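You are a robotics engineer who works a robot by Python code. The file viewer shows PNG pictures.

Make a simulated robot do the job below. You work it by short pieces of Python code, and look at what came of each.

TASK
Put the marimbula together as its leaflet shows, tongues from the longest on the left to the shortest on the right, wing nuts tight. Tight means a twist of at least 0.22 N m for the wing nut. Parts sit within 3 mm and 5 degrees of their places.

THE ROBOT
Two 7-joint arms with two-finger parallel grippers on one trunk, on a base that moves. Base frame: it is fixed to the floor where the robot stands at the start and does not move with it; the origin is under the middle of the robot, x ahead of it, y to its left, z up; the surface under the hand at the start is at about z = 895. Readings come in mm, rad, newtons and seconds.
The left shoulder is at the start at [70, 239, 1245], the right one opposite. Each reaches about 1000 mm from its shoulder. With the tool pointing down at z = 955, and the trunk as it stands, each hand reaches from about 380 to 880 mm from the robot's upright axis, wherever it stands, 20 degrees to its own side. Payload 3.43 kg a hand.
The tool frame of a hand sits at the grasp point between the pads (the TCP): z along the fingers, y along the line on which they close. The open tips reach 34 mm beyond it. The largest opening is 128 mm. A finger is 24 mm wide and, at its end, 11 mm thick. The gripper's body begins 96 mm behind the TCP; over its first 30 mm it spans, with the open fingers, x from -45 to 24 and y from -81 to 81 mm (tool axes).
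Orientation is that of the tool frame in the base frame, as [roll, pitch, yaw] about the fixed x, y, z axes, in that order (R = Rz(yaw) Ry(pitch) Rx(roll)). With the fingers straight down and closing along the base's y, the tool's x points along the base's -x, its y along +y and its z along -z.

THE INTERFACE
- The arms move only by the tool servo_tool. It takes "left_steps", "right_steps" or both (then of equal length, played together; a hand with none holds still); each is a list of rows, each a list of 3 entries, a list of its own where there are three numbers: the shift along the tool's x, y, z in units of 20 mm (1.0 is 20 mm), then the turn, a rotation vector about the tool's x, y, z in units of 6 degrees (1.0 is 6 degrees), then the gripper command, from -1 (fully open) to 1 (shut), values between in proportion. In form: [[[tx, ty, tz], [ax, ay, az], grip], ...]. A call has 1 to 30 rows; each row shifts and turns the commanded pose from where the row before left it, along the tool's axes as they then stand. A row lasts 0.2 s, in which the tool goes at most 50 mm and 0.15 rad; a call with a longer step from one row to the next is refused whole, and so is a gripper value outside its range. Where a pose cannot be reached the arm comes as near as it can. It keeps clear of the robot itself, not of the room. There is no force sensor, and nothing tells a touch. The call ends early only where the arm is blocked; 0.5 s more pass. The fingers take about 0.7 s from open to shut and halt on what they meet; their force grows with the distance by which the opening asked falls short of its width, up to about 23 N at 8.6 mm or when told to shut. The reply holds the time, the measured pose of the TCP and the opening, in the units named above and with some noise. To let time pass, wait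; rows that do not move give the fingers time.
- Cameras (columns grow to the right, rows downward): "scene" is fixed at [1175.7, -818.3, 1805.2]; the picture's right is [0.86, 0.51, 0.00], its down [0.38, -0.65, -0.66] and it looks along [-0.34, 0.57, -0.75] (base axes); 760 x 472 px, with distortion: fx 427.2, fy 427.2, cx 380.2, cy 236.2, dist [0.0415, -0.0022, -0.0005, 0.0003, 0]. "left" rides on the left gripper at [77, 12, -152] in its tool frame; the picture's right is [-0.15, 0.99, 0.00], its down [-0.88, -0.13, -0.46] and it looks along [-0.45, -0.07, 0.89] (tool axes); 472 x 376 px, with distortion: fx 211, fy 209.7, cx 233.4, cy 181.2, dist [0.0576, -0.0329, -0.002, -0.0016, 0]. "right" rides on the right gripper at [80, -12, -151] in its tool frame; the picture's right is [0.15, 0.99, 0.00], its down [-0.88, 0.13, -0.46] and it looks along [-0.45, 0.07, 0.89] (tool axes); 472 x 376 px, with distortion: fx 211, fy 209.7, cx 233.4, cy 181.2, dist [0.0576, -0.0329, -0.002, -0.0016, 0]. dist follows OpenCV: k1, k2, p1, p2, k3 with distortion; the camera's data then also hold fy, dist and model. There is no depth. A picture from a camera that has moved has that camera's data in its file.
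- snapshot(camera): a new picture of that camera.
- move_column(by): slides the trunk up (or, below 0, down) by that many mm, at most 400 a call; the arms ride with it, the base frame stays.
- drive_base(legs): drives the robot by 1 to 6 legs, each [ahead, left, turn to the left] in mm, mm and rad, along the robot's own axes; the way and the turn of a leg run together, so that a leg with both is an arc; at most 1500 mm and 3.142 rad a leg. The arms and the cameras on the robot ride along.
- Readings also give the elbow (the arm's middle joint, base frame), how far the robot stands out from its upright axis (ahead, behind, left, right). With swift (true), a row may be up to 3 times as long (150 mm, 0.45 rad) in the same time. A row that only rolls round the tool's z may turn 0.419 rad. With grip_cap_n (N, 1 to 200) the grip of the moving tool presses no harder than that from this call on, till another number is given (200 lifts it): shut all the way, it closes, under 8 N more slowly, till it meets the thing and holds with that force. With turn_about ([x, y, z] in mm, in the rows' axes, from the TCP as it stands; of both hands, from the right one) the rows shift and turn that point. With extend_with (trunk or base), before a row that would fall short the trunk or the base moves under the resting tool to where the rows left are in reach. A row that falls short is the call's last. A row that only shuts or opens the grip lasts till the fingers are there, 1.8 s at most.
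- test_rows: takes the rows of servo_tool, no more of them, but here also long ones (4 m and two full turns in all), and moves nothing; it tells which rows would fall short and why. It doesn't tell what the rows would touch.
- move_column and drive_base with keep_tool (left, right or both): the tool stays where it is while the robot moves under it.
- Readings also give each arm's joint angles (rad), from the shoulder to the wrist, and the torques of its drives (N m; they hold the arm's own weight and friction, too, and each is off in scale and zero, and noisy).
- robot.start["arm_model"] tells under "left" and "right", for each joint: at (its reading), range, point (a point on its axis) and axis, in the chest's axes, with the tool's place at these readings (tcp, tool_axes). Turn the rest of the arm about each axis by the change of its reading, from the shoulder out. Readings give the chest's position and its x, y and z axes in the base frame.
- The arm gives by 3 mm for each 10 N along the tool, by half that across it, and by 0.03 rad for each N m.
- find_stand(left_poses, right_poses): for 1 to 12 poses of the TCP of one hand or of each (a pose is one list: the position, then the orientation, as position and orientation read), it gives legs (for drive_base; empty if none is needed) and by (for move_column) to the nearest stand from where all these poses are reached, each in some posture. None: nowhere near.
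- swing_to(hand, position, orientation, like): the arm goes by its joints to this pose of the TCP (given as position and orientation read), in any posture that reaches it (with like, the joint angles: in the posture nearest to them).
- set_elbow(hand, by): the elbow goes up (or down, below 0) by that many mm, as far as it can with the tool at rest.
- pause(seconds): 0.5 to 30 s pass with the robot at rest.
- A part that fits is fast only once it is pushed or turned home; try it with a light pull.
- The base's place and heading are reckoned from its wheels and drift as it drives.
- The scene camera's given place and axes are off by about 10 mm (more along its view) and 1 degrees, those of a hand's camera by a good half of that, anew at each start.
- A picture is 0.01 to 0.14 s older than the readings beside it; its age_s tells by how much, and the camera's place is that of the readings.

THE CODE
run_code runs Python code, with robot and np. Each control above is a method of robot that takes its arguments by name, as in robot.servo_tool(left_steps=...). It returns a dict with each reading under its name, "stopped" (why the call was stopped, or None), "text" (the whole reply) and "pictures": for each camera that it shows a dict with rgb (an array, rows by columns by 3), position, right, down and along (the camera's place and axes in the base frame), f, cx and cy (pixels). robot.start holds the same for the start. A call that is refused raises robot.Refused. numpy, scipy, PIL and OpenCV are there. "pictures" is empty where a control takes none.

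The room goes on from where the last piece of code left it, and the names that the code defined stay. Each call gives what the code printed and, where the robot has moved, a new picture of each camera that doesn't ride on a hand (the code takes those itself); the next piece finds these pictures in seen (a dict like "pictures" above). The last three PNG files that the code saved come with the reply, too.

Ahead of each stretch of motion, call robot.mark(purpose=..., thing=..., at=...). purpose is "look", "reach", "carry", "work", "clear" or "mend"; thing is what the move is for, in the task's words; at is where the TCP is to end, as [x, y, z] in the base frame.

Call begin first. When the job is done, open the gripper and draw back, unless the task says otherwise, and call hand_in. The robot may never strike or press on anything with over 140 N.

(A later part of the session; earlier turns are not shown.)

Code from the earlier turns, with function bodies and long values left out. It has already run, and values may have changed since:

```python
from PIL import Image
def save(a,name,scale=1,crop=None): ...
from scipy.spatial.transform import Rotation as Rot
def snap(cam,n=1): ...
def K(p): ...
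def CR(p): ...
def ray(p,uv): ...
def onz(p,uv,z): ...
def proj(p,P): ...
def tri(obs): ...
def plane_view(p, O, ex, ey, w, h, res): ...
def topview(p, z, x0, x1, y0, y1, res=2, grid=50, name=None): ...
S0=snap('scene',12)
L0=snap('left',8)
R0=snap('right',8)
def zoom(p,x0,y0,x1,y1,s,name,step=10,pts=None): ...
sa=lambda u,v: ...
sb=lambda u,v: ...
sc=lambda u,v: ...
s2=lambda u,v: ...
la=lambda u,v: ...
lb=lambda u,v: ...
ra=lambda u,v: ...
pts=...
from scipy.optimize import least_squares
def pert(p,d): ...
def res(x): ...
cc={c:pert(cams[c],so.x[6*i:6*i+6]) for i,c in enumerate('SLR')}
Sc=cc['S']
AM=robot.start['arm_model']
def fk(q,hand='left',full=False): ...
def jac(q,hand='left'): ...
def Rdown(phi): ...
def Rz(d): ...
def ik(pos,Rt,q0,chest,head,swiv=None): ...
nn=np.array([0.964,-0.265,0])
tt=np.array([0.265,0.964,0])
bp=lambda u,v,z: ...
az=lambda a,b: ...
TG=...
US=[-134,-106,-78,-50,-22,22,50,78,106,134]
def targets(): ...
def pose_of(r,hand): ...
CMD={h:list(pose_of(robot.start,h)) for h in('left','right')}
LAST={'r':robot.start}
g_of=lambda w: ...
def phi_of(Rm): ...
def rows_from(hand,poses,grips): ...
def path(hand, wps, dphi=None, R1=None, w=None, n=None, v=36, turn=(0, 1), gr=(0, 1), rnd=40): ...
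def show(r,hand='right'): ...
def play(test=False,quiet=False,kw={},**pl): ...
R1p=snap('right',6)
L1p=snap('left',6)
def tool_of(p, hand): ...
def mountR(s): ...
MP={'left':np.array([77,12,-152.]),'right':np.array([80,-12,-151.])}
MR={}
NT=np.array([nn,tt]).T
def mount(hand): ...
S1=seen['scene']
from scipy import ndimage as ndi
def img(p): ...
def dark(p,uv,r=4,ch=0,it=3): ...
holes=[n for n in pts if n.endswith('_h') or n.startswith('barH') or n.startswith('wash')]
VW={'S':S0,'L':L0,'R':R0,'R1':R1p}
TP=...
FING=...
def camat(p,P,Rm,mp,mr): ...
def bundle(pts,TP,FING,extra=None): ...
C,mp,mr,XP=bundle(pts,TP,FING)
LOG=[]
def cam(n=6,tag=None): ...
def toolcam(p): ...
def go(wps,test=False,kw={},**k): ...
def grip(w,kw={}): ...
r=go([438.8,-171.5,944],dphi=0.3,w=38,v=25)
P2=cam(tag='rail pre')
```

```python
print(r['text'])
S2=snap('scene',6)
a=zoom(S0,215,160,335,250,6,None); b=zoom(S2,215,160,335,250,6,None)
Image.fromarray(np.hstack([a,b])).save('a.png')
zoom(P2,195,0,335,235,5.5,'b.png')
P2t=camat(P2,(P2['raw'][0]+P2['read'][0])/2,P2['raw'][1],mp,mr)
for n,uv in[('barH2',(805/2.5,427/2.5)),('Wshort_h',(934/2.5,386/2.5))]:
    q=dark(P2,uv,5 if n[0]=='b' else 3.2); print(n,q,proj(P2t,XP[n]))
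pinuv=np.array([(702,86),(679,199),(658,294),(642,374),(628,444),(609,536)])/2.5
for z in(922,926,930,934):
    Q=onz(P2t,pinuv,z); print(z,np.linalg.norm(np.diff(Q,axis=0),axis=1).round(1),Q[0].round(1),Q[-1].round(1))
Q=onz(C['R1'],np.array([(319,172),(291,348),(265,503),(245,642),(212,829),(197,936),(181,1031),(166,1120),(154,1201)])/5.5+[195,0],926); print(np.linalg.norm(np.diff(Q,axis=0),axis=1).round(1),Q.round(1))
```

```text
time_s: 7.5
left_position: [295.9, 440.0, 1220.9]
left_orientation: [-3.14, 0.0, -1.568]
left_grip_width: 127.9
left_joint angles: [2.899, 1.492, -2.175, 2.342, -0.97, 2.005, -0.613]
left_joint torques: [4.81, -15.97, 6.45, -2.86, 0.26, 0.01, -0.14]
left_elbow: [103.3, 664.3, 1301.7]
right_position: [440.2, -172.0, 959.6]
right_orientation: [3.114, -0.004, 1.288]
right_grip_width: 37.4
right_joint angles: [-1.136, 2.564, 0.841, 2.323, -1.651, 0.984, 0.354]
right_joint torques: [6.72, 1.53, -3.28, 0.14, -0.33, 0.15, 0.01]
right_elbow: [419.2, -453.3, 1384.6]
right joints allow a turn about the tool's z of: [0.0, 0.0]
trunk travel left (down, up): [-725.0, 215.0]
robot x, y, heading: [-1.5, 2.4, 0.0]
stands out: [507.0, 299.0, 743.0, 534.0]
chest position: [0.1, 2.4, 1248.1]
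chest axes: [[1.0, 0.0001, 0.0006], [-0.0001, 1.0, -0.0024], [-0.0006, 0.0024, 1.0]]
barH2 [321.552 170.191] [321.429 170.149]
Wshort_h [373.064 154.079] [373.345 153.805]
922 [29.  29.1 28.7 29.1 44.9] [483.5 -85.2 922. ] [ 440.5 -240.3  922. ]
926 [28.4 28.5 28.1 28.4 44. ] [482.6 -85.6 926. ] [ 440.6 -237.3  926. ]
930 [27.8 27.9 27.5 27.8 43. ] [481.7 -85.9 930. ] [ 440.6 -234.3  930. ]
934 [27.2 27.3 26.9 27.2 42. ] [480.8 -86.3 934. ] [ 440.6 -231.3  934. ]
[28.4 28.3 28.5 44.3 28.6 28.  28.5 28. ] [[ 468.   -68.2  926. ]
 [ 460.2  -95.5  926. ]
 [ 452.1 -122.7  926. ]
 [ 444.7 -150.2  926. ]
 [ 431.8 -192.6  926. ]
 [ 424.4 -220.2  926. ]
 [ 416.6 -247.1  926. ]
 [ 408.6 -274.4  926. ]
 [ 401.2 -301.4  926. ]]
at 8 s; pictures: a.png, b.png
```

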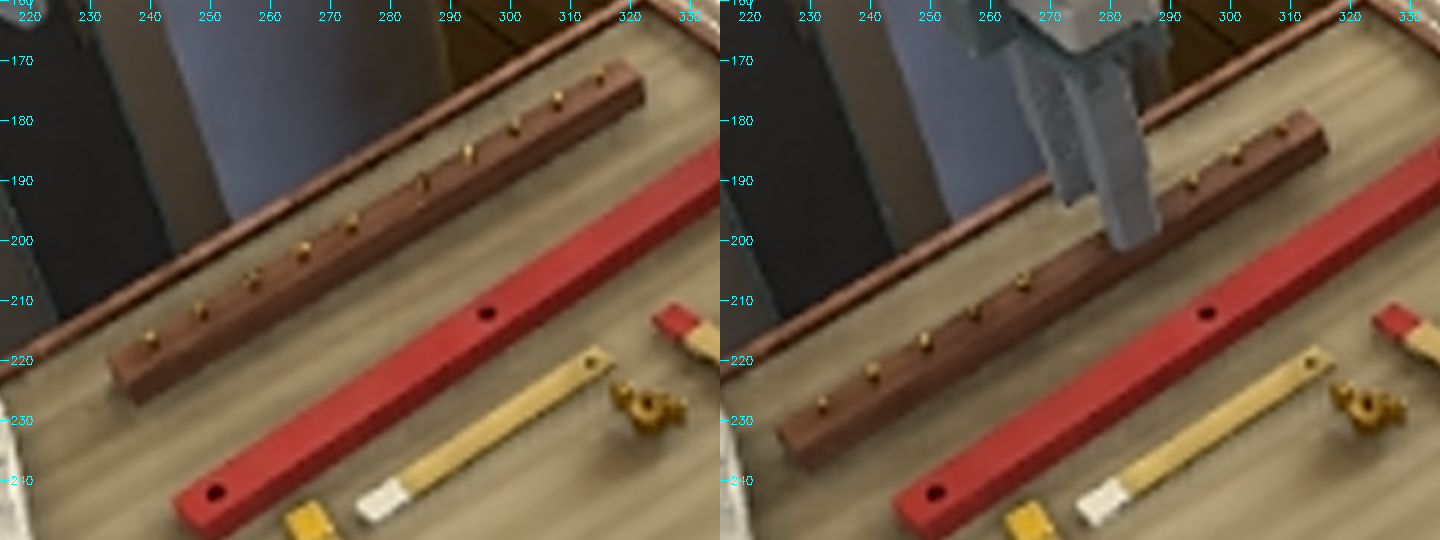

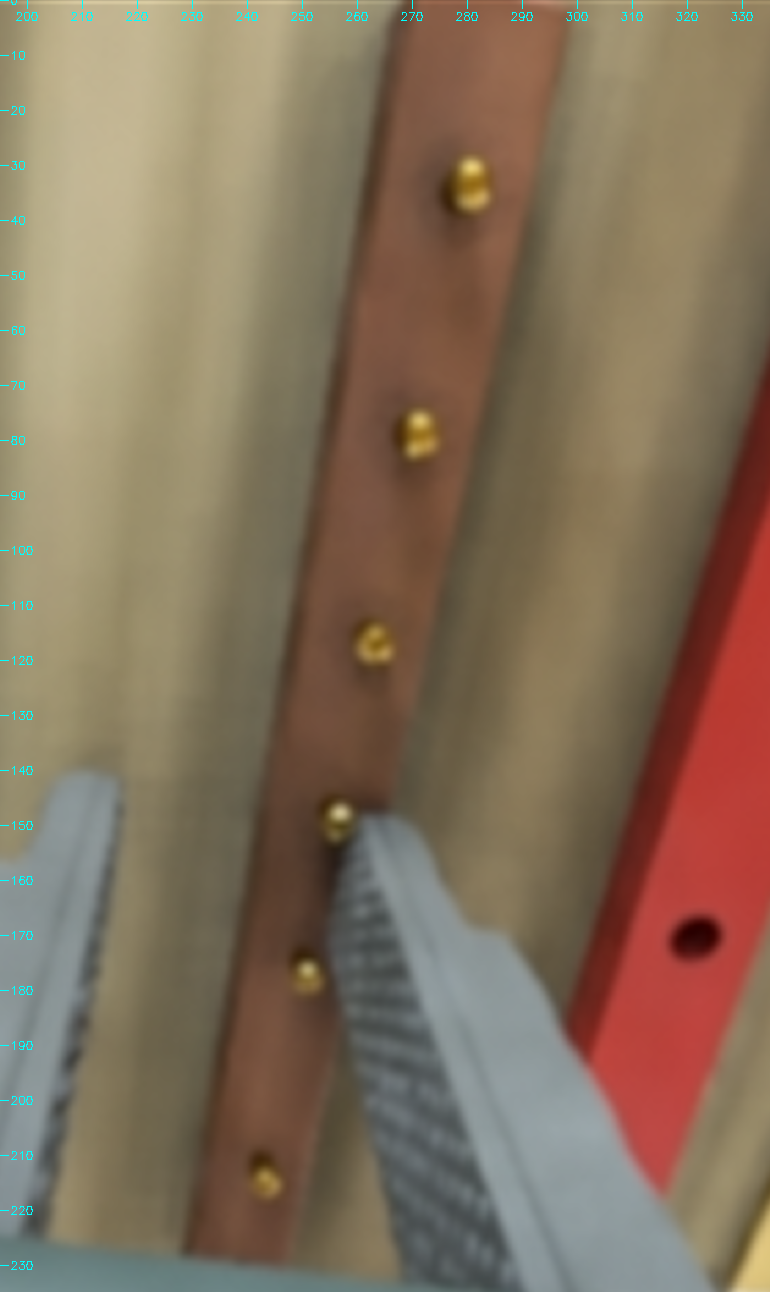

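```python
RNG=np.array(AM['right']['range'])
def swivel(P,hand='right'):
    s=P[1];w=P[5];e=P[3];d=(w-s)/np.linalg.norm(w-s); up=np.array([0,0,1.])-d*d[2]; up/=np.linalg.norm(up); lf=np.cross(up,d)
    return np.degrees(np.arctan2(-(e-s)@lf,(e-s)@up))   # 0 = elbow up, 90 = out to the right
def ikr(pos,Rt,q0,chest,head,swiv=None,lim=True):
    pc=Rz(-head)@(np.array(pos,float)-chest); Rc_=Rz(-head)@Rt
    def f(q):
        p,R_,P,A=fk(q,'right',True)
        r=[*(p-pc),*(300*Rot.from_matrix(R_@Rc_.T).as_rotvec()),*(0.2*(q-q0))]
        if swiv is not None: r.append(0.5*(swivel(P)-swiv))
        return np.array(r)
    s=least_squares(f,np.clip(q0,RNG[:,0]+1e-3,RNG[:,1]-1e-3),bounds=(RNG[:,0],RNG[:,1]) if lim else (-np.inf,np.inf))
    p,R_,P,A=fk(s.x,'right',True)
    return s.x,np.linalg.norm(s.fun[:6]),(Rz(head)@P.T).T+chest,swivel(P)
chest=np.array([7,0,1245.])
q=np.array([-0.918, 2.557, 0.869, 2.323, -1.34, 1.007, 0.192])
for z in(1045,1020,1000,980,960,944,930):
    q,e,P,sw=ikr([439,-171,z],Rdown(74),q,chest,0); print(z,q.round(3),round(e,1),P[3].round(0),round(sw))
for sw in(20,30,45,60,75,90):
    print(sw,[x.round(2) if i<3 else round(x) for i,x in enumerate([y if j!=2 else y[3] for j,y in enumerate(ikr([450,-212,985],Rdown(74),np.array([1.9,.6,1.8,2.3,1.5,1.3,0]),chest,0,sw))])])
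J=jac(np.array(r['right_joint angles']),'right')
dt=np.array(r['right_joint torques'])-np.array([20.35, 2.23, 6.07, -0.32, -0.04, 0.26, -0.07]); print(J[:3].round(0), np.linalg.lstsq(-J[:3].T/1000,dt,rcond=None)[0])
for dz in(20,40): go(CMD['right'][0]+[0,0,dz],test=True)
```

```text
1045 [-0.921  2.551  0.866  2.322 -1.34   1.008  0.181] 0.0 [ 379. -455. 1454.] 56
1020 [-0.969  2.565  0.84   2.327 -1.415  0.977  0.224] 0.0 [ 391. -451. 1440.] 55
1000 [-1.023  2.566  0.839  2.327 -1.48   0.974  0.261] 0.0 [ 401. -450. 1423.] 55
980 [-1.078  2.566  0.839  2.324 -1.545  0.974  0.294] 0.0 [ 410. -450. 1404.] 56
960 [-1.134  2.566  0.84   2.317 -1.607  0.976  0.324] 0.0 [ 419. -450. 1386.] 57
944 [-1.152  2.566  0.811  2.314 -1.648  0.948  0.335] 4.5 [ 421. -451. 1378.] 56
930 [-1.152  2.566  0.769  2.313 -1.68   0.905  0.339] 11.6 [ 421. -452. 1377.] 54
20 [array([ 2.21, -0.4 ,  2.57,  2.47,  1.84,  0.86,  3.  ]), np.float64(89.43), array([ 410.01,  -86.46, 1464.63]), -40]
30 [array([ 2.21, -0.4 ,  2.57,  2.47,  1.84,  0.86,  3.  ]), np.float64(89.43), array([ 409.97,  -86.46, 1464.7 ]), -40]
45 [array([ 2.21, -0.4 ,  2.57,  2.47,  1.84,  0.86,  3.  ]), np.float64(89.43), array([ 409.89,  -86.46, 1464.81]), -40]
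60 [array([ 2.21, -0.4 ,  2.57,  2.47,  1.84,  0.86,  3.  ]), np.float64(89.43), array([ 409.82,  -86.46, 1464.92]), -40]
75 [array([ 2.21, -0.4 ,  2.57,  2.47,  1.84,  0.86,  3.  ]), np.float64(89.43), array([ 409.75,  -86.46, 1465.04]), -40]
90 [array([ 2.21, -0.4 ,  2.57,  2.47,  1.84,  0.86,  3.  ]), np.float64(89.43), array([ 409.68,  -86.46, 1465.15]), -40]
[[ 286.  -60.  133. -469. -196.   17.   -0.]
 [   1.  215.  350.   27.  -14. -235.   -0.]
 [ 372.  -28.  253.  -11.   -6.    1.    0.]] [-0.243  2.01  35.865]
1 every row is in reach
2 every row is in reach
at 8 s; pictures: scene
```

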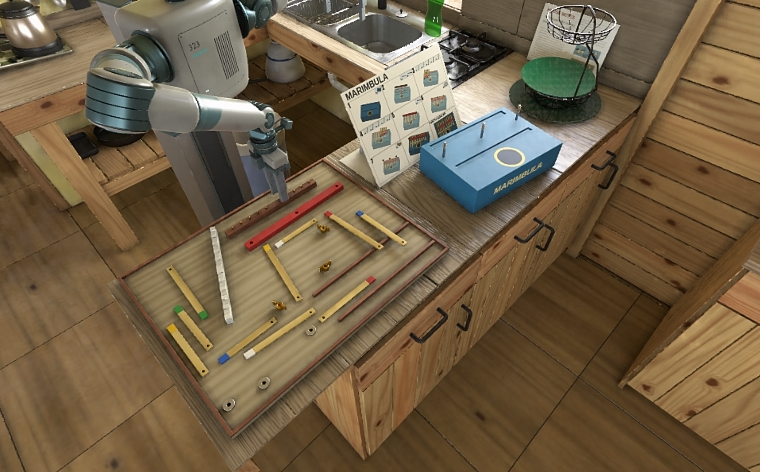

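```python
def swing_path(qa,qb,chest,head,n=21):
    out=[]
    for s in np.linspace(0,1,n):
        p,R_,P,A=fk(qa+(qb-qa)*s,'right',True); out.append(np.r_[Rz(head)@p+chest,np.degrees(np.arccos(-R_[2,2])),Rz(head)@P[3]+chest])
    return np.array(out)
qn=np.array(r['right_joint angles'])
for st in([440,-172,1030],[440,-230,1050],[440,-300,1060]):
    qa,e,P,sw=ikr(st,Rdown(74),qn,chest,0); print('start',st,qa.round(2),round(e,1),round(sw))
    for swv in(70,85):
        qb,e,P,sw=ikr([450,-214,1040],Rdown(74),np.array([1.9,.6,-1.9,2.3,-1.5,1.3,0.2]),chest,0,swv)
        pa=swing_path(qa,qb,chest,0); print('  end',qb.round(2),round(e,1),'min',pa.min(0).round(0),'max',pa.max(0).round(0))
q=qb
for z in(1040,1000,960,940):
    q,e,P,sw=ikr([450,-214,z],Rdown(74),q,chest,0); print(z,q.round(3),round(e,1),P[3].round(0),round(sw))
print(swing_path(ikr([440,-172,1030],Rdown(74),qn,chest,0)[0],qb,chest,0,11).round(0))
```

```text
start [440, -172, 1030] [-1.01  2.52  0.93  2.32 -1.41  1.06  0.22] 0.0 60
code18:5: RuntimeWarning: invalid value encountered in arccos
  p,R_,P,A=fk(qa+(qb-qa)*s,'right',True); out.append(np.r_[Rz(head)@p+chest,np.degrees(np.arccos(-R_[2,2])),Rz(head)@P[3]+chest])
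  end [ 2.04  0.8  -2.07  2.31 -1.42  1.25  0.11] 0.0 min [ 401. -446. 1006.   nan   78. -666. 1199.] max [ 463. -172. 1094.   nan  389. -466. 1474.]
  end [ 1.75  0.86 -1.7   2.31 -1.48  1.5   0.14] 0.0 min [ 394. -455. 1005.   nan   85. -666. 1187.] max [ 463. -172. 1098.   nan  389. -466. 1470.]
start [440, -230, 1050] [-0.93  2.35  0.89  2.34 -1.37  1.14  0.06] 0.0 64
  end [ 2.04  0.8  -2.07  2.31 -1.42  1.25  0.11] 0.0 min [ 397. -426. 1007.   nan   87. -666. 1194.] max [ 450. -193. 1086.   nan  364. -524. 1445.]
  end [ 1.75  0.86 -1.7   2.31 -1.48  1.5   0.14] 0.0 min [ 391. -437. 1005.   nan   92. -666. 1182.] max [ 450. -214. 1088.   nan  371. -524. 1442.]
start [440, -300, 1060] [-0.87  2.16  0.84  2.32 -1.36  1.25 -0.13] 0.0 69
  end [ 2.04  0.8  -2.07  2.31 -1.42  1.25  0.11] 0.0 min [ 395. -420. 1004.   nan   98. -666. 1181.] max [ 450. -190. 1073.   nan  364. -524. 1403.]
  end [ 1.75  0.86 -1.7   2.31 -1.48  1.5   0.14] 0.0 min [ 389. -430. 1002.   nan  100. -666. 1172.] max [ 450. -213. 1075.   nan  371. -542. 1402.]
1040 [ 1.747  0.864 -1.696  2.306 -1.475  1.501  0.14 ] 0.0 [ 371. -542. 1296.] 85
1000 [ 1.676  0.861 -1.738  2.309 -1.575  1.459  0.151] 0.0 [ 375. -542. 1274.] 84
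960 [ 1.604  0.855 -1.78   2.3   -1.675  1.418  0.159] 0.0 [ 378. -540. 1250.] 83
940 [ 1.568  0.85  -1.8    2.29  -1.723  1.398  0.161] 0.0 [ 379. -539. 1239.] 82
[[ 440. -172. 1030.   nan  389. -466. 1424.]
 [ 463. -289. 1070.    8.  302. -527. 1465.]
 [ 450. -381. 1095.   10.  212. -580. 1465.]
 [ 422. -438. 1094.    9.  138. -621. 1428.]
 [ 400. -455. 1070.    8.   93. -650. 1366.]
 [ 394. -434. 1038.   12.   86. -664. 1294.]
 [ 403. -386. 1014.   18.  117. -665. 1231.]
 [ 418. -326. 1005.   21.  176. -651. 1193.]
 [ 430. -268. 1009.   19.  250. -625. 1191.]
 [ 439. -228. 1021.   12.  320. -588. 1227.]
 [ 450. -214. 1040.   nan  371. -542. 1296.]]
at 8 s; pictures: none, as the robot has not moved
```

```python
robot.mark(purpose='mend',thing='pin rail (back bridge)',at=[450,-214,1030])
p0,R_=CMD['right']
zs=[4,10,16,22,29,38,50,66]
poses=[(p0+[0,0,z],R_) for z in zs]+[(p0+[0,dy,z],R_) for dy,z in[(-8,86),(-28,102),(-55,109),(-82,111),(-100,111),(-108,111)]]
pl=(poses,list(np.linspace(g_of(38),g_of(38),len(zs)))+list(np.linspace(g_of(40),g_of(48),6)))
play(test=True,right=pl)
r=play(right=pl)
P3=cam(tag='lift'); save(P3,'a.png',2)
```

```text
14 every row is in reach
t=10.9 right [ 438.7 -279.4 1053.1] phi 73.80 err [-0.1  0.1 -1.9] [ 0.17 -0.02 -0.2 ] w 48.0 stopped None
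  q [-0.871, 2.218, 0.836, 2.335, -1.368, 1.194, -0.068] elbow [294.7, -568.5, 1406.9] chest z 1245.1 tq [17.29, 6.64, 6.44, -0.81, -0.07, 0.3, 0.02]
cam-derived err [-0.7 -1.1 -1.8] [ 0.25 -0.04 -0.04]
at 11 s; pictures: scene, a.png
```

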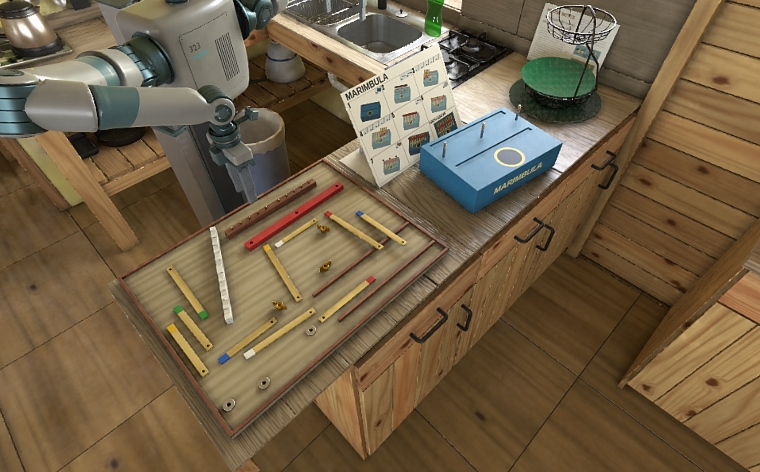

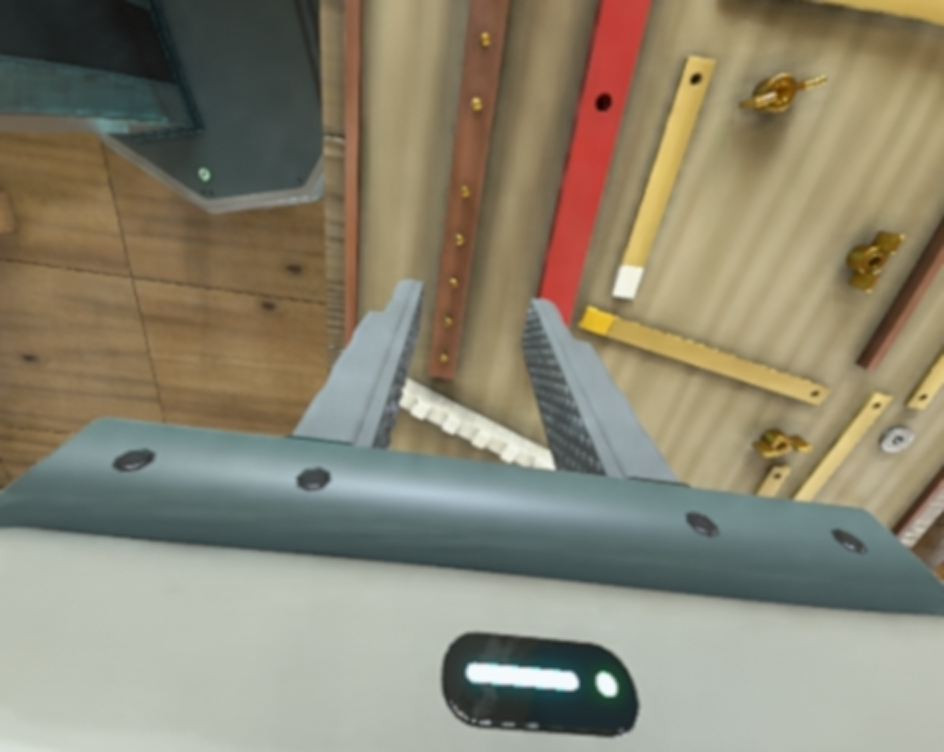

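```python
Q=onz(P3,np.array([(486,39),(477,104),(465,191),(459,240),(454,282),(449,322),(444,358)])/2-0.25,927); print(Q.round(1),np.linalg.norm(np.diff(Q,axis=0),axis=1).round(1))
c=(Q[1]+Q[2])/2; ph=az(Q[-1],Q[0]); print(c,ph)
def swing(pos,Rm,like):
    r=robot.swing_to(hand='right',position=[float(x) for x in pos],orientation=[float(x) for x in Rot.from_matrix(Rm).as_euler('xyz')],like=[float(x) for x in like])
    LAST['r']=r; CMD['right']=[np.array(pos,float),Rm]; show(r); return r
qb,e,P,sw=ikr([c[0],c[1],1030],Rdown(ph),np.array([1.9,.6,-1.9,2.3,-1.5,1.3,0.2]),chest,0,78); print(qb,e)
r=swing([c[0],c[1],1030],Rdown(ph),qb); print(r['text'][:200])
P4=cam(tag='rail hover'); save(P4,'a.png',2)
```

```text
[[ 459.9 -165.3  927. ]
 [ 452.  -192.7  927. ]
 [ 439.8 -235.5  927. ]
 [ 432.3 -263.5  927. ]
 [ 425.4 -290.1  927. ]
 [ 417.9 -318.1  927. ]
 [ 410.2 -345.8  927. ]] [28.6 44.5 29.  27.6 29.  28.7]
[ 445.907 -214.101  927.   ] 74.59991815249451
[ 1.87   0.845 -1.882  2.321 -1.478  1.375  0.133] 3.5383296183705013e-05
t=18.6 right [ 446.5 -214.7 1029. ] phi 74.71 err [ 0.6 -0.6 -1. ] [0.25 0.03 0.11] w 48.0 stopped None
  q [1.834, 0.857, -1.82, 2.321, -1.478, 1.415, 0.133] elbow [363.9, -546.7, 1312.2] chest z 1244.2 tq [19.99, -3.24, 6.97, 0.55, -0.08, 0.21, -0.08]
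time_s: 18.6
left_position: [297.2, 438.3, 1222.3]
left_orientation: [-3.141, 0.0, -1.568]
left_grip_width: 127.9
left_joint angles: [2.913, 1.492, -2.173, 2.335, -0.958, 2.016, -0.611]
left_joint tor
cam-derived err [-1.2 -1.6 -0.8] [0.26 0.   0.02]
at 19 s; pictures: scene, a.png
```

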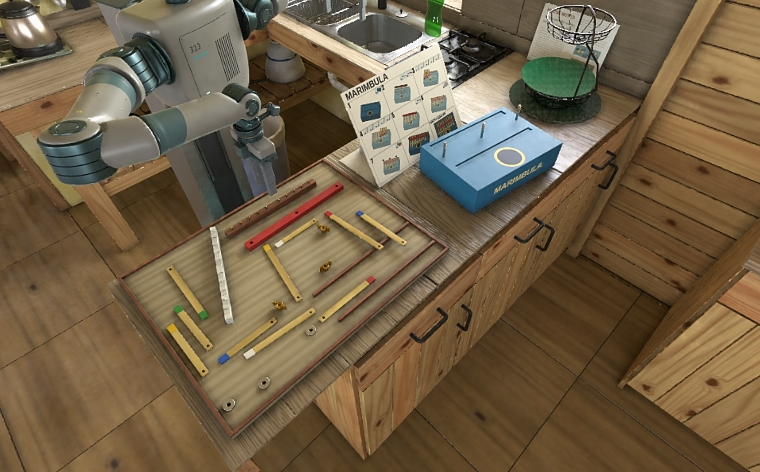

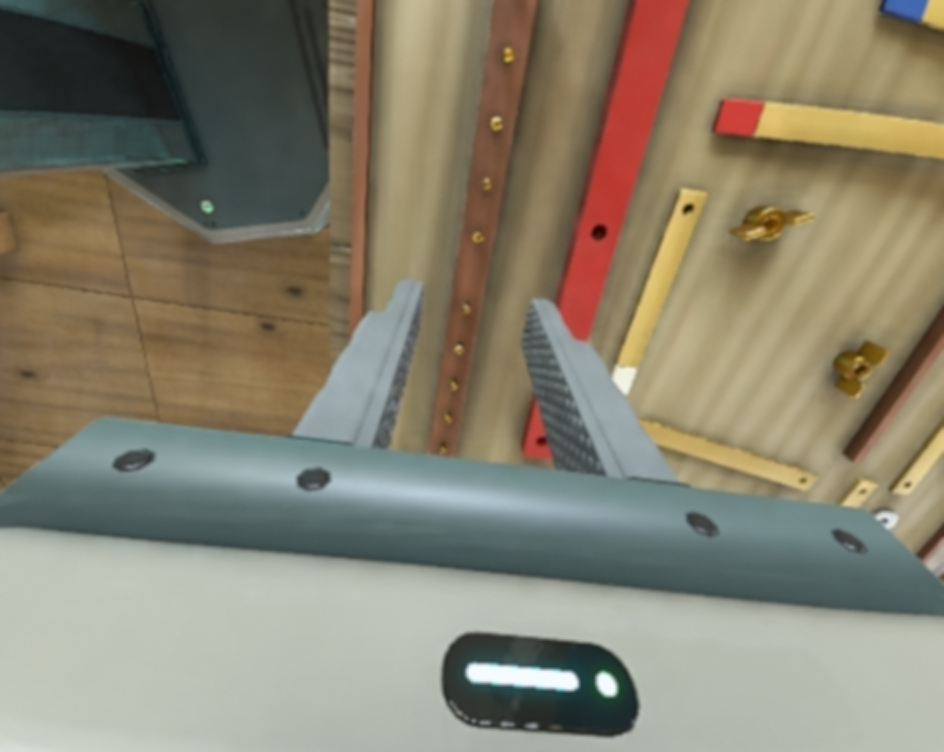

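```python
def cam(n=6,tag=None,free=True):
    p=snap('right',n); t=tool_of(p,'right'); rd=pose_of(LAST['r'],'right')
    Rm=Rot.from_matrix([t[1],rd[1]]).mean().as_matrix()
    P=(t[0]+rd[0]+2*CMD['right'][0])/4 if free else (t[0]+rd[0])/2
    q=camat(p,P,Rm,mp,mr); q['tool']=(P,Rm)
    q['raw']=t; q['cmd']=(CMD['right'][0].copy(),CMD['right'][1].copy()); q['read']=rd; q['w']=LAST['r']['right_grip_width']; q['tag']=tag; q['r']={k:v for k,v in LAST['r'].items() if k!='pictures'}
    print('cam-derived err',(t[0]-CMD['right'][0]).round(1),np.degrees(Rot.from_matrix(t[1]@CMD['right'][1].T).as_rotvec()).round(2))
    LOG.append(q); return q
P4=cam(tag='rail hover')
Q=onz(P4,np.array([(508,55),(497,124),(487,185),(478,238),(466,309),(459,349),(454,386),(449,418)])/2-0.25,925); print(Q.round(1),np.linalg.norm(np.diff(Q,axis=0),axis=1).round(1))
c=(Q[3]+Q[4])/2; ph=az(Q[-1],Q[0]); print(c,ph)
robot.mark(purpose='reach',thing='pin rail (back bridge)',at=[c[0],c[1],944])
r=go([c[0],c[1],944],R1=Rdown(ph),w=40,v=16)
P5=cam(tag='rail pre'); save(P5,'a.png',2)
```

```text
cam-derived err [-1.2 -1.6 -0.8] [0.26 0.   0.02]
[[ 474.2 -110.8  925. ]
 [ 466.7 -138.5  925. ]
 [ 459.  -166.4  925. ]
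 [ 451.2 -193.9  925. ]
 [ 439.3 -236.3  925. ]
 [ 431.5 -263.6  925. ]
 [ 424.6 -291.5  925. ]
 [ 417.6 -317.7  925. ]] [28.7 29.  28.5 44.1 28.4 28.7 27.1]
[ 445.259 -215.093  925.   ] 74.70399194277546
t=20.7 right [ 446.9 -216.2  945.2] phi 74.71 err [ 1.6 -1.1  1.2] [0.13 0.06 0.01] w 41.1 stopped None
  q [1.665, 0.841, -1.906, 2.307, -1.705, 1.33, 0.169] elbow [377.8, -540.4, 1264.5] chest z 1244.9 tq [19.37, -1.61, 6.98, 1.96, -0.23, 0.08, -0.12]
cam-derived err [ 0.4 -1.7 -0.1] [ 0.11  0.08 -0.  ]
at 21 s; pictures: scene, a.png
```

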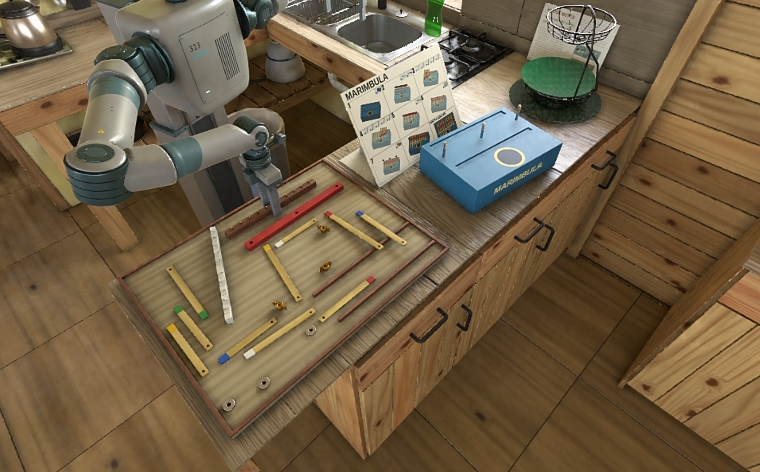

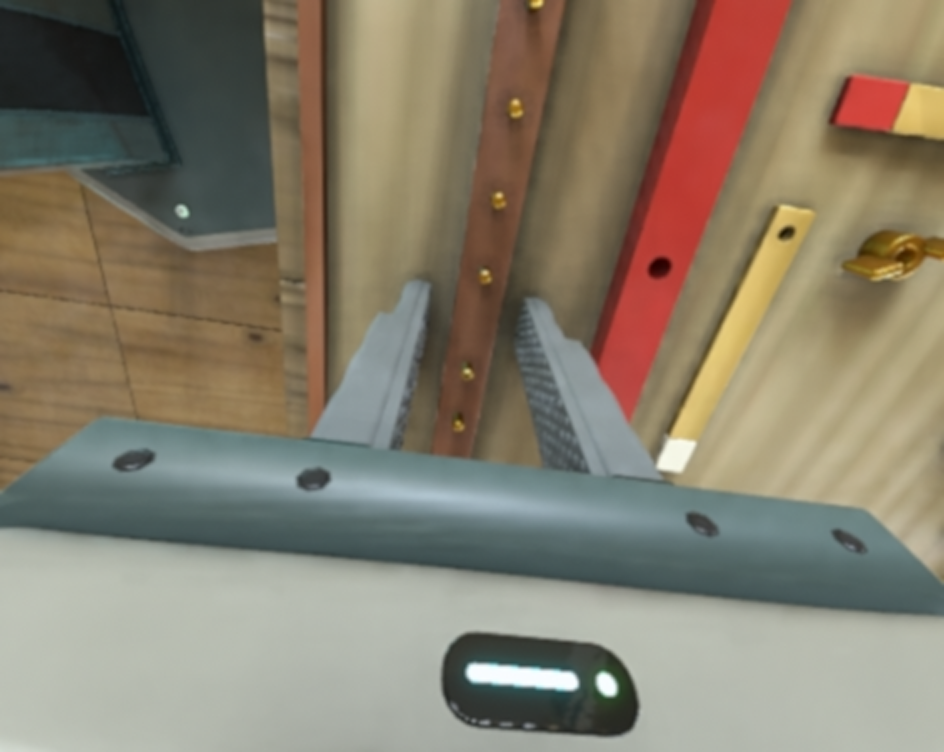

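```python
def simq(q,poses,chest,head,sub=3,W=None,hand='right'):
    q=np.array(q,float); out=[]; Wv=np.ones(7) if W is None else np.array(W,float)
    p0,R0_=fk(q,hand)
    for pos,Rt in poses:
        pc=Rz(-head)@(np.array(pos,float)-chest); Rc_=Rz(-head)@Rt
        p0,R0_=fk(q,hand); rv=Rot.from_matrix(Rc_@R0_.T).as_rotvec()
        for s in list(np.arange(1,sub+1)/sub)+[1]:
            pt=p0+(pc-p0)*s; Rt_=Rot.from_rotvec(rv*s).as_matrix()@R0_
            p,R_,P,A=fk(q,hand,True); J=np.vstack([np.cross(A,p-P).T/1000,A.T])
            e=np.r_[(pt-p)/1000,Rot.from_matrix(Rt_@R_.T).as_rotvec()]
            Jw=J/Wv; q=q+(Jw.T@np.linalg.solve(Jw@Jw.T+1e-6*np.eye(6),e))/Wv
        p,R_,P,A=fk(q,hand,True)
        out.append(np.r_[q,Rz(head)@P[3]+chest,np.linalg.norm(p-pc)])
    return np.array(out)
def line(a,pa,b,pb,n=12): return [(np.array(a,float)+(np.array(b,float)-a)*s,Rdown(pa+(pb-pa)*s)) for s in np.arange(1,n+1)/n]
print(simq(robot.start['right_joint angles'],line([449,-403,1208],180,[438,-170,1045],73.7),np.array([7,0,1245.]),0)[-1].round(2),'real [-0.918, 2.557, 0.869, 2.323, -1.34, 1.007, 0.192]')
print(simq([1.834, 0.857, -1.82, 2.321, -1.478, 1.415, 0.133],line([446,-214,1030],74.7,[446,-215,944],74.7),np.array([7,0,1245.]),0)[-1].round(2),'real [1.665, 0.841, -1.906, 2.307, -1.705, 1.33, 0.169]')
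print(simq([-1.136, 2.564, 0.841, 2.323, -1.651, 0.984, 0.354],line([440,-171,960],74,[440,-171,1040],74)+line([440,-171,1040],74,[439,-279,1055],74),np.array([7,0,1245.]),0)[-1].round(2),'real [-0.871, 2.218, 0.836, 2.335, -1.368, 1.194, -0.068]')
def wrap(a,c): return (a-c+180)%360-180+c
def simall(nb,tb,head,zc=1245,verbose=True):
    ch=nb*nn+tb*tt+[0,0,zc]+Rz(head)@[7,0,0]
    sh=ch+Rz(head)@[65,-238,0]; print('axis',ch.round(0),'shoulder n,t',(sh@NT).round(0))
    q=ikr(bp(0,-53,1100),Rdown(66),np.array([1.9,.4,-1.9,1.5,-1.2,1.3,0.2]),ch,head,60)[0]
    cur=(bp(0,-53,1100),66)
    seq=[('rail pl',bp(0,-53,1023),66),('comb',[470,-460,944],-38),('comb pl',bp(0,58,1023),66)]
    for (k,(h,t)),u in zip(TG.items(),US):
        h=np.array(h);t=np.array(t);d=(t-h)/np.linalg.norm(t-h)
        seq+=[(k,[*(h+81*d),936],wrap(az(t,h),20)),(k+' pl',bp(u,28,1032),156)]
    seq+=[('bar',[522,-200,940],76),('bar pl',bp(0,0,1040),66),('wA',[777,-483,936],0),('s3',bp(156,0,1055),66),('n3',[673,-468,940],0),('s3',bp(156,0,1060),66)]
    for n,pos,ph in seq:
        pos=np.array(pos,float); up=np.r_[pos[:2],1100]
        tr=np.vstack([simq(q,line(cur[0],cur[1],up,ph,16)+line(up,ph,pos,ph,4)+line(pos,ph,up,ph,4),ch,head,2)])
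        q=tr[-1,:7]; cur=(up,ph); mar=np.minimum(tr[:,:7]-RNG[:,0],RNG[:,1]-tr[:,:7]).min(0)
        print('%-8s'%n,tr[19,:7].round(2),'elbow',(tr[19,7:10]@NT).round(0),round(tr[19,9]),'margin J%d %.2f'%(mar.argmin()+1,mar.min()))
simall(172,282,10)
```

```text
[  -0.57    3.09    0.27    2.32   -0.6     0.33   -0.51  328.78 -251.71 1590.48    0.  ] real [-0.918, 2.557, 0.869, 2.323, -1.34, 1.007, 0.192]
[   1.67    0.84   -1.92    2.3    -1.7     1.32    0.17  381.43 -535.64 1266.24    0.  ] real [1.665, 0.841, -1.906, 2.307, -1.705, 1.33, 0.169]
[  -0.87    2.22    0.83    2.33   -1.37    1.19   -0.08  299.72 -563.27 1410.19    0.  ] real [-0.871, 2.218, 0.836, 2.335, -1.368, 1.194, -0.068]
axis [ 247.  227. 1245.] shoulder n,t [339.  98.]
rail pl  [ 1.93  0.21 -2.07  1.64 -1.21  1.16  0.28] elbow [729. 214.] 1384 margin J3 0.50
comb     [ 2.57  2.47 -1.75  1.97 -2.19  2.27  0.18] elbow [ 317. -237.] 978 margin J6 -0.66
comb pl  [ 1.93  0.22 -2.2   1.35 -1.06  1.16 -0.07] elbow [731. 211.] 1380 margin J6 -0.66
R1       [ 2.63  1.37 -3.01  2.21 -1.65  1.16  1.11] elbow [ 584. -249.] 1309 margin J3 -0.50
R1 pl    [ 2.02  0.53 -2.18  1.83 -1.25  1.14 -1.44] elbow [740.  74.] 1398 margin J3 -0.34
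Y2       [ 2.74  2.27 -2.21  1.97 -2.08  2.14  0.43] elbow [ 414. -248.] 1003 margin J6 -0.43
Y2 pl    [ 2.02  0.46 -2.19  1.76 -1.21  1.12 -1.46] elbow [739. 105.] 1403 margin J6 -0.38
G3       [ 2.43  2.42 -1.66  1.7  -2.21  2.11 -3.52] elbow [ 297. -262.] 1015 margin J6 -0.58
G3 pl    [ 2.07  0.34 -2.3   1.68 -1.08  1.03 -1.53] elbow [726. 147.] 1427 margin J6 -0.61
B4       [ 2.38  0.51 -3.37  2.11 -0.88  0.25  0.79] elbow [682.  23.] 1493 margin J3 -0.80
B4 pl    [ 2.04  0.3  -2.26  1.6  -1.07  1.07 -1.53] elbow [727. 169.] 1416 margin J3 -0.68
W5       [ 3.    2.02 -2.48  1.33 -2.15  1.91 -1.57] elbow [ 512. -258.] 1078 margin J3 -0.35
W5 pl    [ 4.37  2.88 -4.09  1.51 -1.97  2.05 -1.5 ] elbow [740. 194.] 1124 margin J3 -1.52
R6       [ 3.46  2.29 -2.73  1.58 -2.43  2.19  1.7 ] elbow [ 584. -151.] 996 margin J1 -1.46
R6 pl    [ 4.43  2.96 -4.15  1.36 -1.98  1.99 -1.54] elbow [735. 231.] 1144 margin J3 -1.58
Y7       [ 3.71  1.26 -4.62  1.06 -0.81  1.01 -0.58] elbow [ 472. -301.] 1331 margin J3 -2.06
Y7 pl    [ 1.93  0.09 -2.2   1.25 -0.99  1.17 -1.63] elbow [713. 261.] 1382 margin J3 -1.72
G8       [ 3.89  1.13 -4.74  1.36 -0.97  0.93 -0.43] elbow [ 416. -309.] 1359 margin J3 -2.18
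G8 pl    [ 1.88  0.04 -2.14  1.13 -1.02  1.24 -1.65] elbow [709. 285.] 1361 margin J3 -1.80
B9       [ 2.86  2.01 -2.27  1.19 -2.2   1.88 -1.86] elbow [ 489. -272.] 1088 margin J6 -0.21
B9 pl    [ 1.86 -0.04 -2.18  0.98 -0.95  1.26 -1.72] elbow [693. 317.] 1352 margin J3 -0.33
W10      [ 3.84  1.1  -4.47  2.39 -1.74  0.92 -0.67] elbow [ 417. -303.] 1379 margin J3 -1.91
W10 pl   [ 1.8  -0.12 -2.12  0.81 -0.99  1.34 -1.76] elbow [681. 345.] 1327 margin J3 -1.35
bar      [ 3.95  1.15 -4.54  2.62 -1.91  1.06 -0.41] elbow [ 420. -311.] 1350 margin J3 -1.98
bar pl   [ 2.05  0.16 -2.28  1.51 -0.97  1.05  0.03] elbow [708. 224.] 1427 margin J3 -1.27
wA       [ 3.31  1.54 -3.59  1.3  -1.46  1.32 -0.12] elbow [ 549. -277.] 1253 margin J3 -1.02
s3       [ 1.85 -0.19 -2.18  0.76 -0.89  1.36 -0.19] elbow [658. 369.] 1342 margin J3 -0.68
n3       [ 3.75  1.27 -4.3   1.63 -1.32  1.05 -0.07] elbow [ 476. -299.] 1336 margin J3 -1.73
s3       [ 4.6   3.32 -4.19  0.75 -2.05  1.85 -0.14] elbow [671. 370.] 1218 margin J1 -1.70
at 21 s; pictures: none, as the robot has not moved
```

```python
def simall(nS,tS,head,zc=1245,sw0=88,zup=1090,verbose=True):
    ch=nS*nn+tS*tt+[0,0,zc]-Rz(head)@[65,-238,0]
    print('head',head,'axis',(ch-Rz(head)@[7,0,0]).round(0),(ch@NT).round(0))
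    q=ikr(bp(0,-53,zup),Rdown(66),np.array([1.7,.4,-1.6,1.5,-1.5,1.5,0.2]),ch,head,sw0)[0]
    cur=(bp(0,-53,zup),66)
    seq=[('rail pl',bp(0,-53,1023),66),('comb',[470,-460,944],-38),('comb pl',bp(0,58,1023),66)]
    for (k,(h,t)),u in zip(TG.items(),US):
        h=np.array(h);t=np.array(t);d=(t-h)/np.linalg.norm(t-h)
        seq+=[(k,[*(h+81*d),936],wrap(az(t,h),-20)),(k+' pl',bp(u,28,1032),156)]
    seq+=[('bar',[522,-200,940],76),('bar pl',bp(0,0,1040),66),('wA',[777,-483,936],0),('s3',bp(156,0,1055),66),('n3',[673,-468,940],0),('s3',bp(156,0,1060),66)]
    via=750*nn+150*tt+[0,0,zup]
    for n,pos,ph in seq:
        pos=np.array(pos,float); up=np.r_[pos[:2],zup if pos[2]>1000 else 1010]
        pm=(cur[1]+ph)/2
        tr=simq(q,(line(cur[0],cur[1],via,pm,8)+line(via,pm,up,ph,8) if n!='rail pl' else line(up,ph,up,ph,16))+line(up,ph,pos,ph,4)+line(pos,ph,up,ph,4),ch,head,2)
        q=tr[-1,:7]; cur=(up,ph); mar=np.minimum(tr[:,:7]-RNG[:,0],RNG[:,1]-tr[:,:7]).min(0)
        print('%-8s'%n,tr[19,:7].round(2),'elbow',(tr[19,7:10]@NT).round(0),round(tr[19,9]),'margin J%d %.2f'%(mar.argmin()+1,mar.min()))
simall(336,95,10)
simall(320,95,5,sw0=90)
```

```text
head 10 axis [ 237.  224. 1245.] [175. 282.]
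rail pl  [ 1.61  0.29 -1.6   1.62 -1.53  1.55  0.35] elbow [754. 192.] 1264 margin J6 0.38
comb     [ 1.79  2.34 -1.78  1.97 -1.73  1.59  0.48] elbow [ 237. -317.] 1177 margin J4 0.18
comb pl  [ 1.61  0.32 -1.6   1.33 -1.53  1.56  0.04] elbow [757. 181.] 1262 margin J4 0.18
R1       [ 1.53  1.52 -1.77  2.2  -1.71  1.39  1.08] elbow [ 568. -266.] 1238 margin J4 0.29
R1 pl    [ 1.6   0.63 -1.56  1.81 -1.54  1.59 -1.37] elbow [763.  46.] 1259 margin J4 0.29
Y2       [ 1.68  1.96 -1.84  1.97 -1.68  1.43  0.67] elbow [ 392. -330.] 1223 margin J4 0.30
Y2 pl    [ 1.6   0.57 -1.56  1.74 -1.54  1.59 -1.37] elbow [765.  74.] 1260 margin J4 0.30
G3       [ 1.91  2.37 -1.75  1.71 -1.8   1.67  2.98] elbow [ 235. -310.] 1145 margin J7 -0.00
G3 pl    [ 1.61  0.5  -1.58  1.67 -1.53  1.58 -1.39] elbow [765. 102.] 1263 margin J7 0.16
B4       [ 1.54  1.34 -1.76  2.1  -1.68  1.39  1.22] elbow [ 627. -220.] 1237 margin J6 0.33
B4 pl    [ 1.61  0.44 -1.58  1.58 -1.53  1.58 -1.4 ] elbow [764. 130.] 1264 margin J6 0.33
W5       [ 1.59  1.69 -1.8   1.33 -1.52  1.37 -1.42] elbow [ 501. -301.] 1238 margin J6 0.31
W5 pl    [ 1.61  0.37 -1.58  1.5  -1.53  1.58 -1.42] elbow [761. 158.] 1264 margin J6 0.31
R6       [ 1.61  1.52 -1.82  1.58 -1.57  1.36  2.07] elbow [ 568. -266.] 1241 margin J6 0.34
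R6 pl    [ 1.61  0.26 -1.58  1.34 -1.53  1.58 -1.47] elbow [751. 204.] 1264 margin J6 0.34
Y7       [ 1.82  1.92 -1.88  1.07 -1.61  1.47 -0.39] elbow [ 411. -326.] 1207 margin J6 0.26
Y7 pl    [ 1.61  0.19 -1.59  1.23 -1.52  1.58 -1.51] elbow [742. 234.] 1265 margin J6 0.26
G8       [ 1.83  2.09 -1.82  1.36 -1.69  1.53 -0.27] elbow [ 344. -330.] 1190 margin J6 0.25
G8 pl    [ 1.62  0.11 -1.6   1.1  -1.52  1.57 -1.56] elbow [730. 265.] 1266 margin J6 0.25
B9       [ 1.67  1.77 -1.86  1.19 -1.52  1.39 -1.71] elbow [ 471. -312.] 1232 margin J6 0.30
B9 pl    [ 1.61  0.03 -1.6   0.95 -1.52  1.57 -1.62] elbow [714. 298.] 1265 margin J6 0.30
W10      [ 1.66  2.05 -1.89  2.39 -1.77  1.45 -0.76] elbow [ 354. -333.] 1220 margin J4 0.09
W10 pl   [ 1.61 -0.07 -1.6   0.77 -1.52  1.58 -1.7 ] elbow [692. 335.] 1263 margin J4 0.09
bar      [ 1.63  2.01 -1.92  2.62 -1.84  1.45 -0.52] elbow [ 370. -332.] 1226 margin J4 -0.13
bar pl   [ 1.65  0.31 -1.62  1.5  -1.49  1.56  0.2 ] elbow [755. 183.] 1278 margin J4 -0.11
wA       [ 1.59  1.58 -1.81  1.3  -1.51  1.36 -0.11] elbow [ 546. -279.] 1239 margin J6 0.32
s3       [ 1.65 -0.14 -1.61  0.72 -1.48  1.6  -0.12] elbow [674. 359.] 1279 margin J2 0.25
n3       [ 1.69  1.84 -1.84  1.63 -1.61  1.42 -0.03] elbow [ 442. -320.] 1228 margin J6 0.31
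s3       [ 1.66 -0.14 -1.61  0.72 -1.47  1.6  -0.12] elbow [673. 359.] 1282 margin J2 0.25
head 5 axis [ 241.  238. 1245.] [176. 295.]
rail pl  [ 1.59  0.21 -1.56  1.58 -1.55  1.58  0.31] elbow [739. 191.] 1255 margin J6 0.35
comb     [ 1.69  2.2  -1.79  1.94 -1.68  1.49  0.51] elbow [ 238. -325.] 1211 margin J4 0.23
comb pl  [ 1.58  0.22 -1.56  1.27 -1.56  1.59 -0.01] elbow [740. 185.] 1252 margin J4 0.23
R1       [ 1.45  1.41 -1.67  2.15 -1.7   1.4   1.05] elbow [ 559. -262.] 1232 margin J6 0.31
R1 pl    [ 1.56  0.54 -1.5   1.76 -1.56  1.63 -1.41] elbow [747.  48.] 1247 margin J6 0.30
Y2       [ 1.54  1.82 -1.76  1.93 -1.64  1.37  0.67] elbow [ 395. -328.] 1242 margin J6 0.30
Y2 pl    [ 1.56  0.48 -1.51  1.69 -1.57  1.63 -1.42] elbow [749.  76.] 1247 margin J6 0.30
G3       [ 1.79  2.23 -1.8   1.68 -1.71  1.54  3.02] elbow [ 231. -321.] 1186 margin J7 -0.03
G3 pl    [ 1.57  0.41 -1.51  1.61 -1.57  1.63 -1.43] elbow [750. 104.] 1248 margin J7 0.14
B4       [ 1.45  1.24 -1.64  2.05 -1.69  1.43  1.18] elbow [ 615. -216.] 1225 margin J6 0.30
B4 pl    [ 1.57  0.35 -1.52  1.53 -1.57  1.63 -1.45] elbow [748. 132.] 1249 margin J6 0.30
W5       [ 1.44  1.57 -1.66  1.27 -1.5   1.36 -1.44] elbow [ 501. -294.] 1239 margin J6 0.29
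W5 pl    [ 1.57  0.28 -1.52  1.44 -1.57  1.63 -1.47] elbow [745. 161.] 1250 margin J6 0.29
R6       [ 1.49  1.4  -1.68  1.52 -1.57  1.38  2.05] elbow [ 564. -258.] 1234 margin J6 0.31
R6 pl    [ 1.58  0.17 -1.52  1.28 -1.58  1.62 -1.52] elbow [735. 207.] 1251 margin J6 0.31
Y7       [ 1.6   1.77 -1.84  1.01 -1.45  1.37 -0.41] elbow [ 418. -323.] 1236 margin J6 0.29
Y7 pl    [ 1.58  0.09 -1.52  1.17 -1.58  1.62 -1.56] elbow [725. 238.] 1252 margin J6 0.29
G8       [ 1.63  1.94 -1.81  1.32 -1.55  1.39 -0.27] elbow [ 348. -333.] 1230 margin J6 0.29
G8 pl    [ 1.58  0.01 -1.52  1.03 -1.59  1.62 -1.61] elbow [713. 270.] 1252 margin J6 0.29
B9       [ 1.43  1.63 -1.68  1.12 -1.45  1.35 -1.74] elbow [ 475. -305.] 1242 margin J6 0.27
B9 pl    [ 1.58 -0.08 -1.52  0.87 -1.6   1.62 -1.68] elbow [695. 305.] 1253 margin J6 0.27
W10      [ 1.45  1.9  -1.74  2.35 -1.74  1.34 -0.75] elbow [ 362. -332.] 1254 margin J4 0.13
W10 pl   [ 1.58 -0.19 -1.51  0.67 -1.61  1.62 -1.78] elbow [669. 346.] 1254 margin J4 0.13
bar      [ 1.4   1.87 -1.74  2.58 -1.83  1.35 -0.5 ] elbow [ 378. -330.] 1257 margin J4 -0.09
bar pl   [ 1.58  0.22 -1.5   1.44 -1.57  1.64  0.16] elbow [740. 185.] 1252 margin J4 -0.07
wA       [ 1.38  1.45 -1.57  1.23 -1.53  1.39 -0.14] elbow [ 544. -271.] 1231 margin J6 0.27
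s3       [ 1.62 -0.26 -1.51  0.61 -1.58  1.64 -0.19] elbow [650. 370.] 1268 margin J2 0.13
n3       [ 1.42  1.71 -1.64  1.58 -1.55  1.35 -0.04] elbow [ 445. -316.] 1248 margin J6 0.27
s3       [ 1.62 -0.26 -1.5   0.61 -1.59  1.65 -0.19] elbow [650. 370.] 1271 margin J2 0.13
at 21 s; pictures: none, as the robot has not moved
```

```python
robot.mark(purpose='carry',thing='pin rail (back bridge)',at=[832,320,1023])
r=grip(0)
P6=cam(tag='rail gripped')
r=go(CMD['right'][0]+[0,0,45],v=15)
P7=cam(tag='rail lifted')
Image.fromarray(np.hstack([zoom(P6,180,0,330,235,4,None),zoom(P7,180,0,330,235,4,None)])).save('a.png')
head=8; ax=151.5*nn+317*tt; print(ax)
tgt=bp(0,-53,1130); pre=Rz(-head)@(tgt-ax)+[-1.5,2.4,0]; print(pre)
pl=path('right',[[470,-205,1090],pre],R1=Rdown(66-head)); 
tr=simq(r['right_joint angles'],pl[0],np.array([7,0,1245.]),0); print(tr[[0,len(tr)//2,-1]].round(2))
ch=ax+Rz(head)@[7,0,0]+[0,0,1245]
tr=simq(tr[-1,:7],line(tgt,66,bp(0,-53,1023),66)+line(bp(0,-53,1023),66,bp(0,-53,1090),66)+line(bp(0,-53,1090),66,750*nn+150*tt+[0,0,1090],10)+line(750*nn+150*tt+[0,0,1090],10,[470,-460,1000],-38),ch,head); print(tr[11::6].round(2))
```

```text
t=21.3 right [ 447.1 -216.2  945.2] phi 74.71 err [ 1.8 -1.1  1.2] [0.15 0.11 0.01] w 19.3 stopped None
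  q [1.665, 0.841, -1.906, 2.307, -1.703, 1.33, 0.168] elbow [377.8, -540.4, 1264.5] chest z 1244.9 tq [20.37, -2.56, 7.87, 1.67, -0.04, 0.21, 0.0]
cam-derived err [ 0.6 -1.6 -0.1] [ 0.11  0.13 -0.  ]
t=22.9 right [ 446.6 -215.4  989.2] phi 74.66 err [ 1.3 -0.3  0.2] [ 0.05  0.2  -0.05] w 19.3 stopped None
  q [1.765, 0.85, -1.868, 2.323, -1.58, 1.372, 0.152] elbow [370.2, -541.3, 1291.4] chest z 1242.8 tq [20.37, -3.31, 7.89, 1.0, -0.09, 0.18, -0.1]
cam-derived err [-0.9 -2.6  0. ] [0.15 0.2  0.05]
[230.051 265.44    0.   ]
[ 602.67   -27.902 1130.   ]
[[   1.78    0.85   -1.86    2.32   -1.56    1.38    0.15  374.97 -537.96 1300.43    0.  ]
 [   1.92    0.63   -1.75    2.03   -1.31    1.47    0.22  418.67 -462.28 1365.71    0.  ]
 [   1.9     0.31   -1.73    1.6    -1.25    1.5     0.24  468.77 -338.29 1378.09    0.  ]]
[[   1.77    0.31   -1.82    1.65   -1.39    1.37    0.28  755.83   -4.21 1320.03    0.  ]
 [   1.81    0.32   -1.79    1.64   -1.35    1.41    0.27  751.95   -5.73 1338.68    0.  ]
 [   1.85    0.32   -1.77    1.63   -1.31    1.45    0.26  747.42   -6.39 1356.81    0.  ]
 [   1.94    0.75   -1.85    1.99   -1.33    1.45    0.66  683.45 -183.91 1359.69    0.  ]
 [   2.05    1.2    -1.93    2.1    -1.38    1.57    0.83  555.15 -321.14 1320.68    0.  ]
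 [   2.12    1.87   -1.87    2.21   -1.56    1.85    0.75  317.55 -385.22 1187.79    0.  ]
 [   2.05    2.25   -1.68    1.85   -1.79    1.91    0.38  172.31 -340.05 1129.22    0.  ]]
at 23 s; pictures: scene, a.png
```

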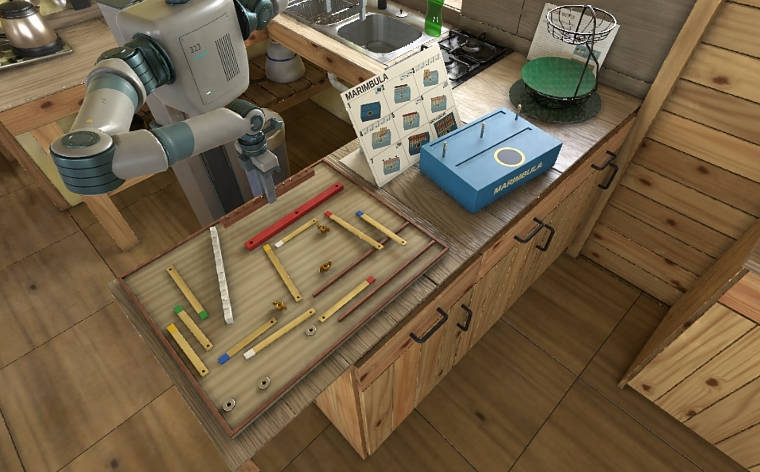

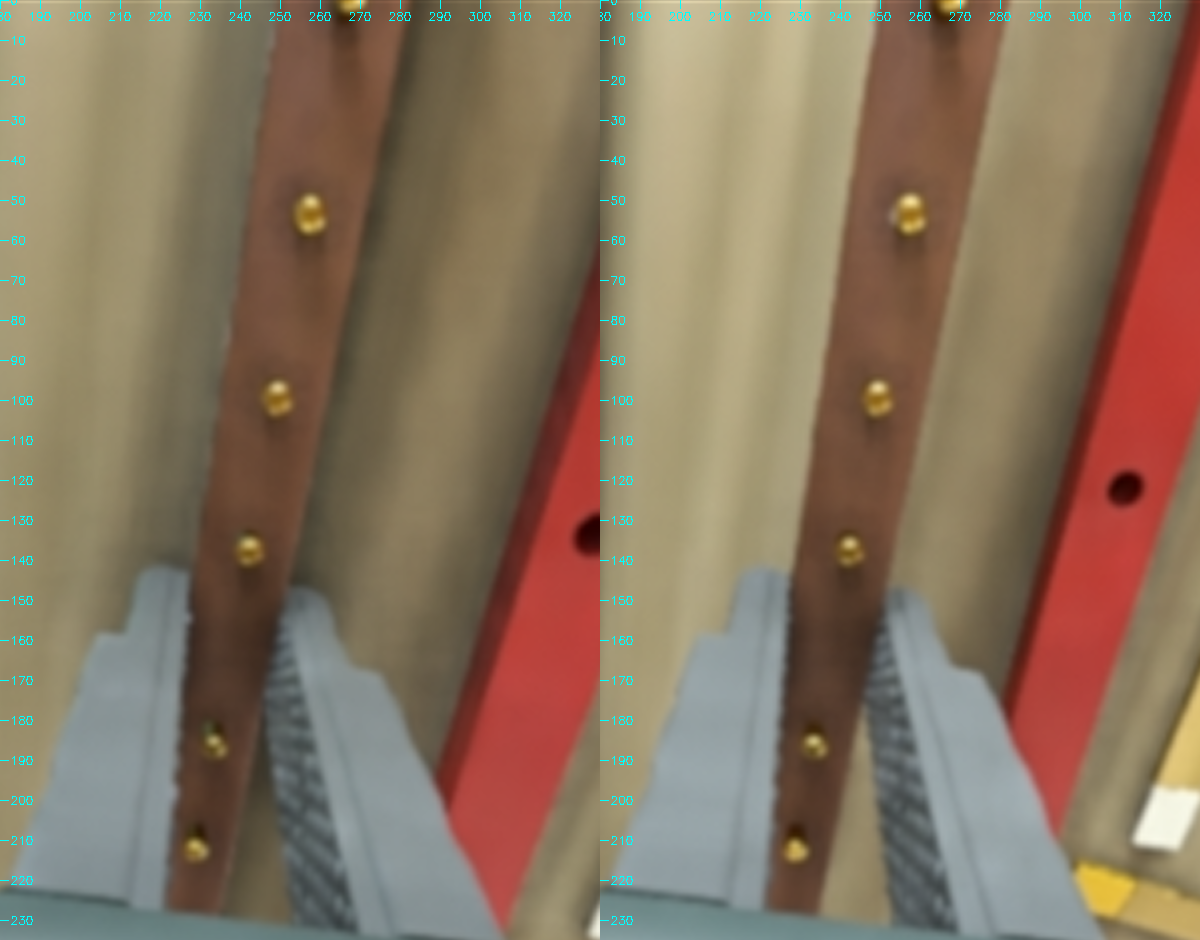

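```python
robot.mark(purpose='carry',thing='pin rail (back bridge)',at=[832,320,1023])
pl=path('right',[[470,-205,1090],pre],R1=Rdown(66-head))
play(test=True,right=pl)
r=play(right=pl)
P8=cam(tag='pre drive'); save(P8,'a.png',2.5)
```

```text
11 every row is in reach
t=25.7 right [ 603.2  -28.4 1126.9] phi 57.81 err [ 0.5 -0.5 -3.1] [-0.08  0.3  -0.19] w 19.3 stopped None
  q [1.894, 0.314, -1.717, 1.602, -1.264, 1.518, 0.25] elbow [465.5, -340.1, 1373.2] chest z 1245.9 tq [28.01, -1.07, 9.46, -1.43, -0.23, 0.08, -0.02]
cam-derived err [-0.1 -1.8 -2.1] [ 0.04  0.15 -0.21]
at 26 s; pictures: scene, a.png
```

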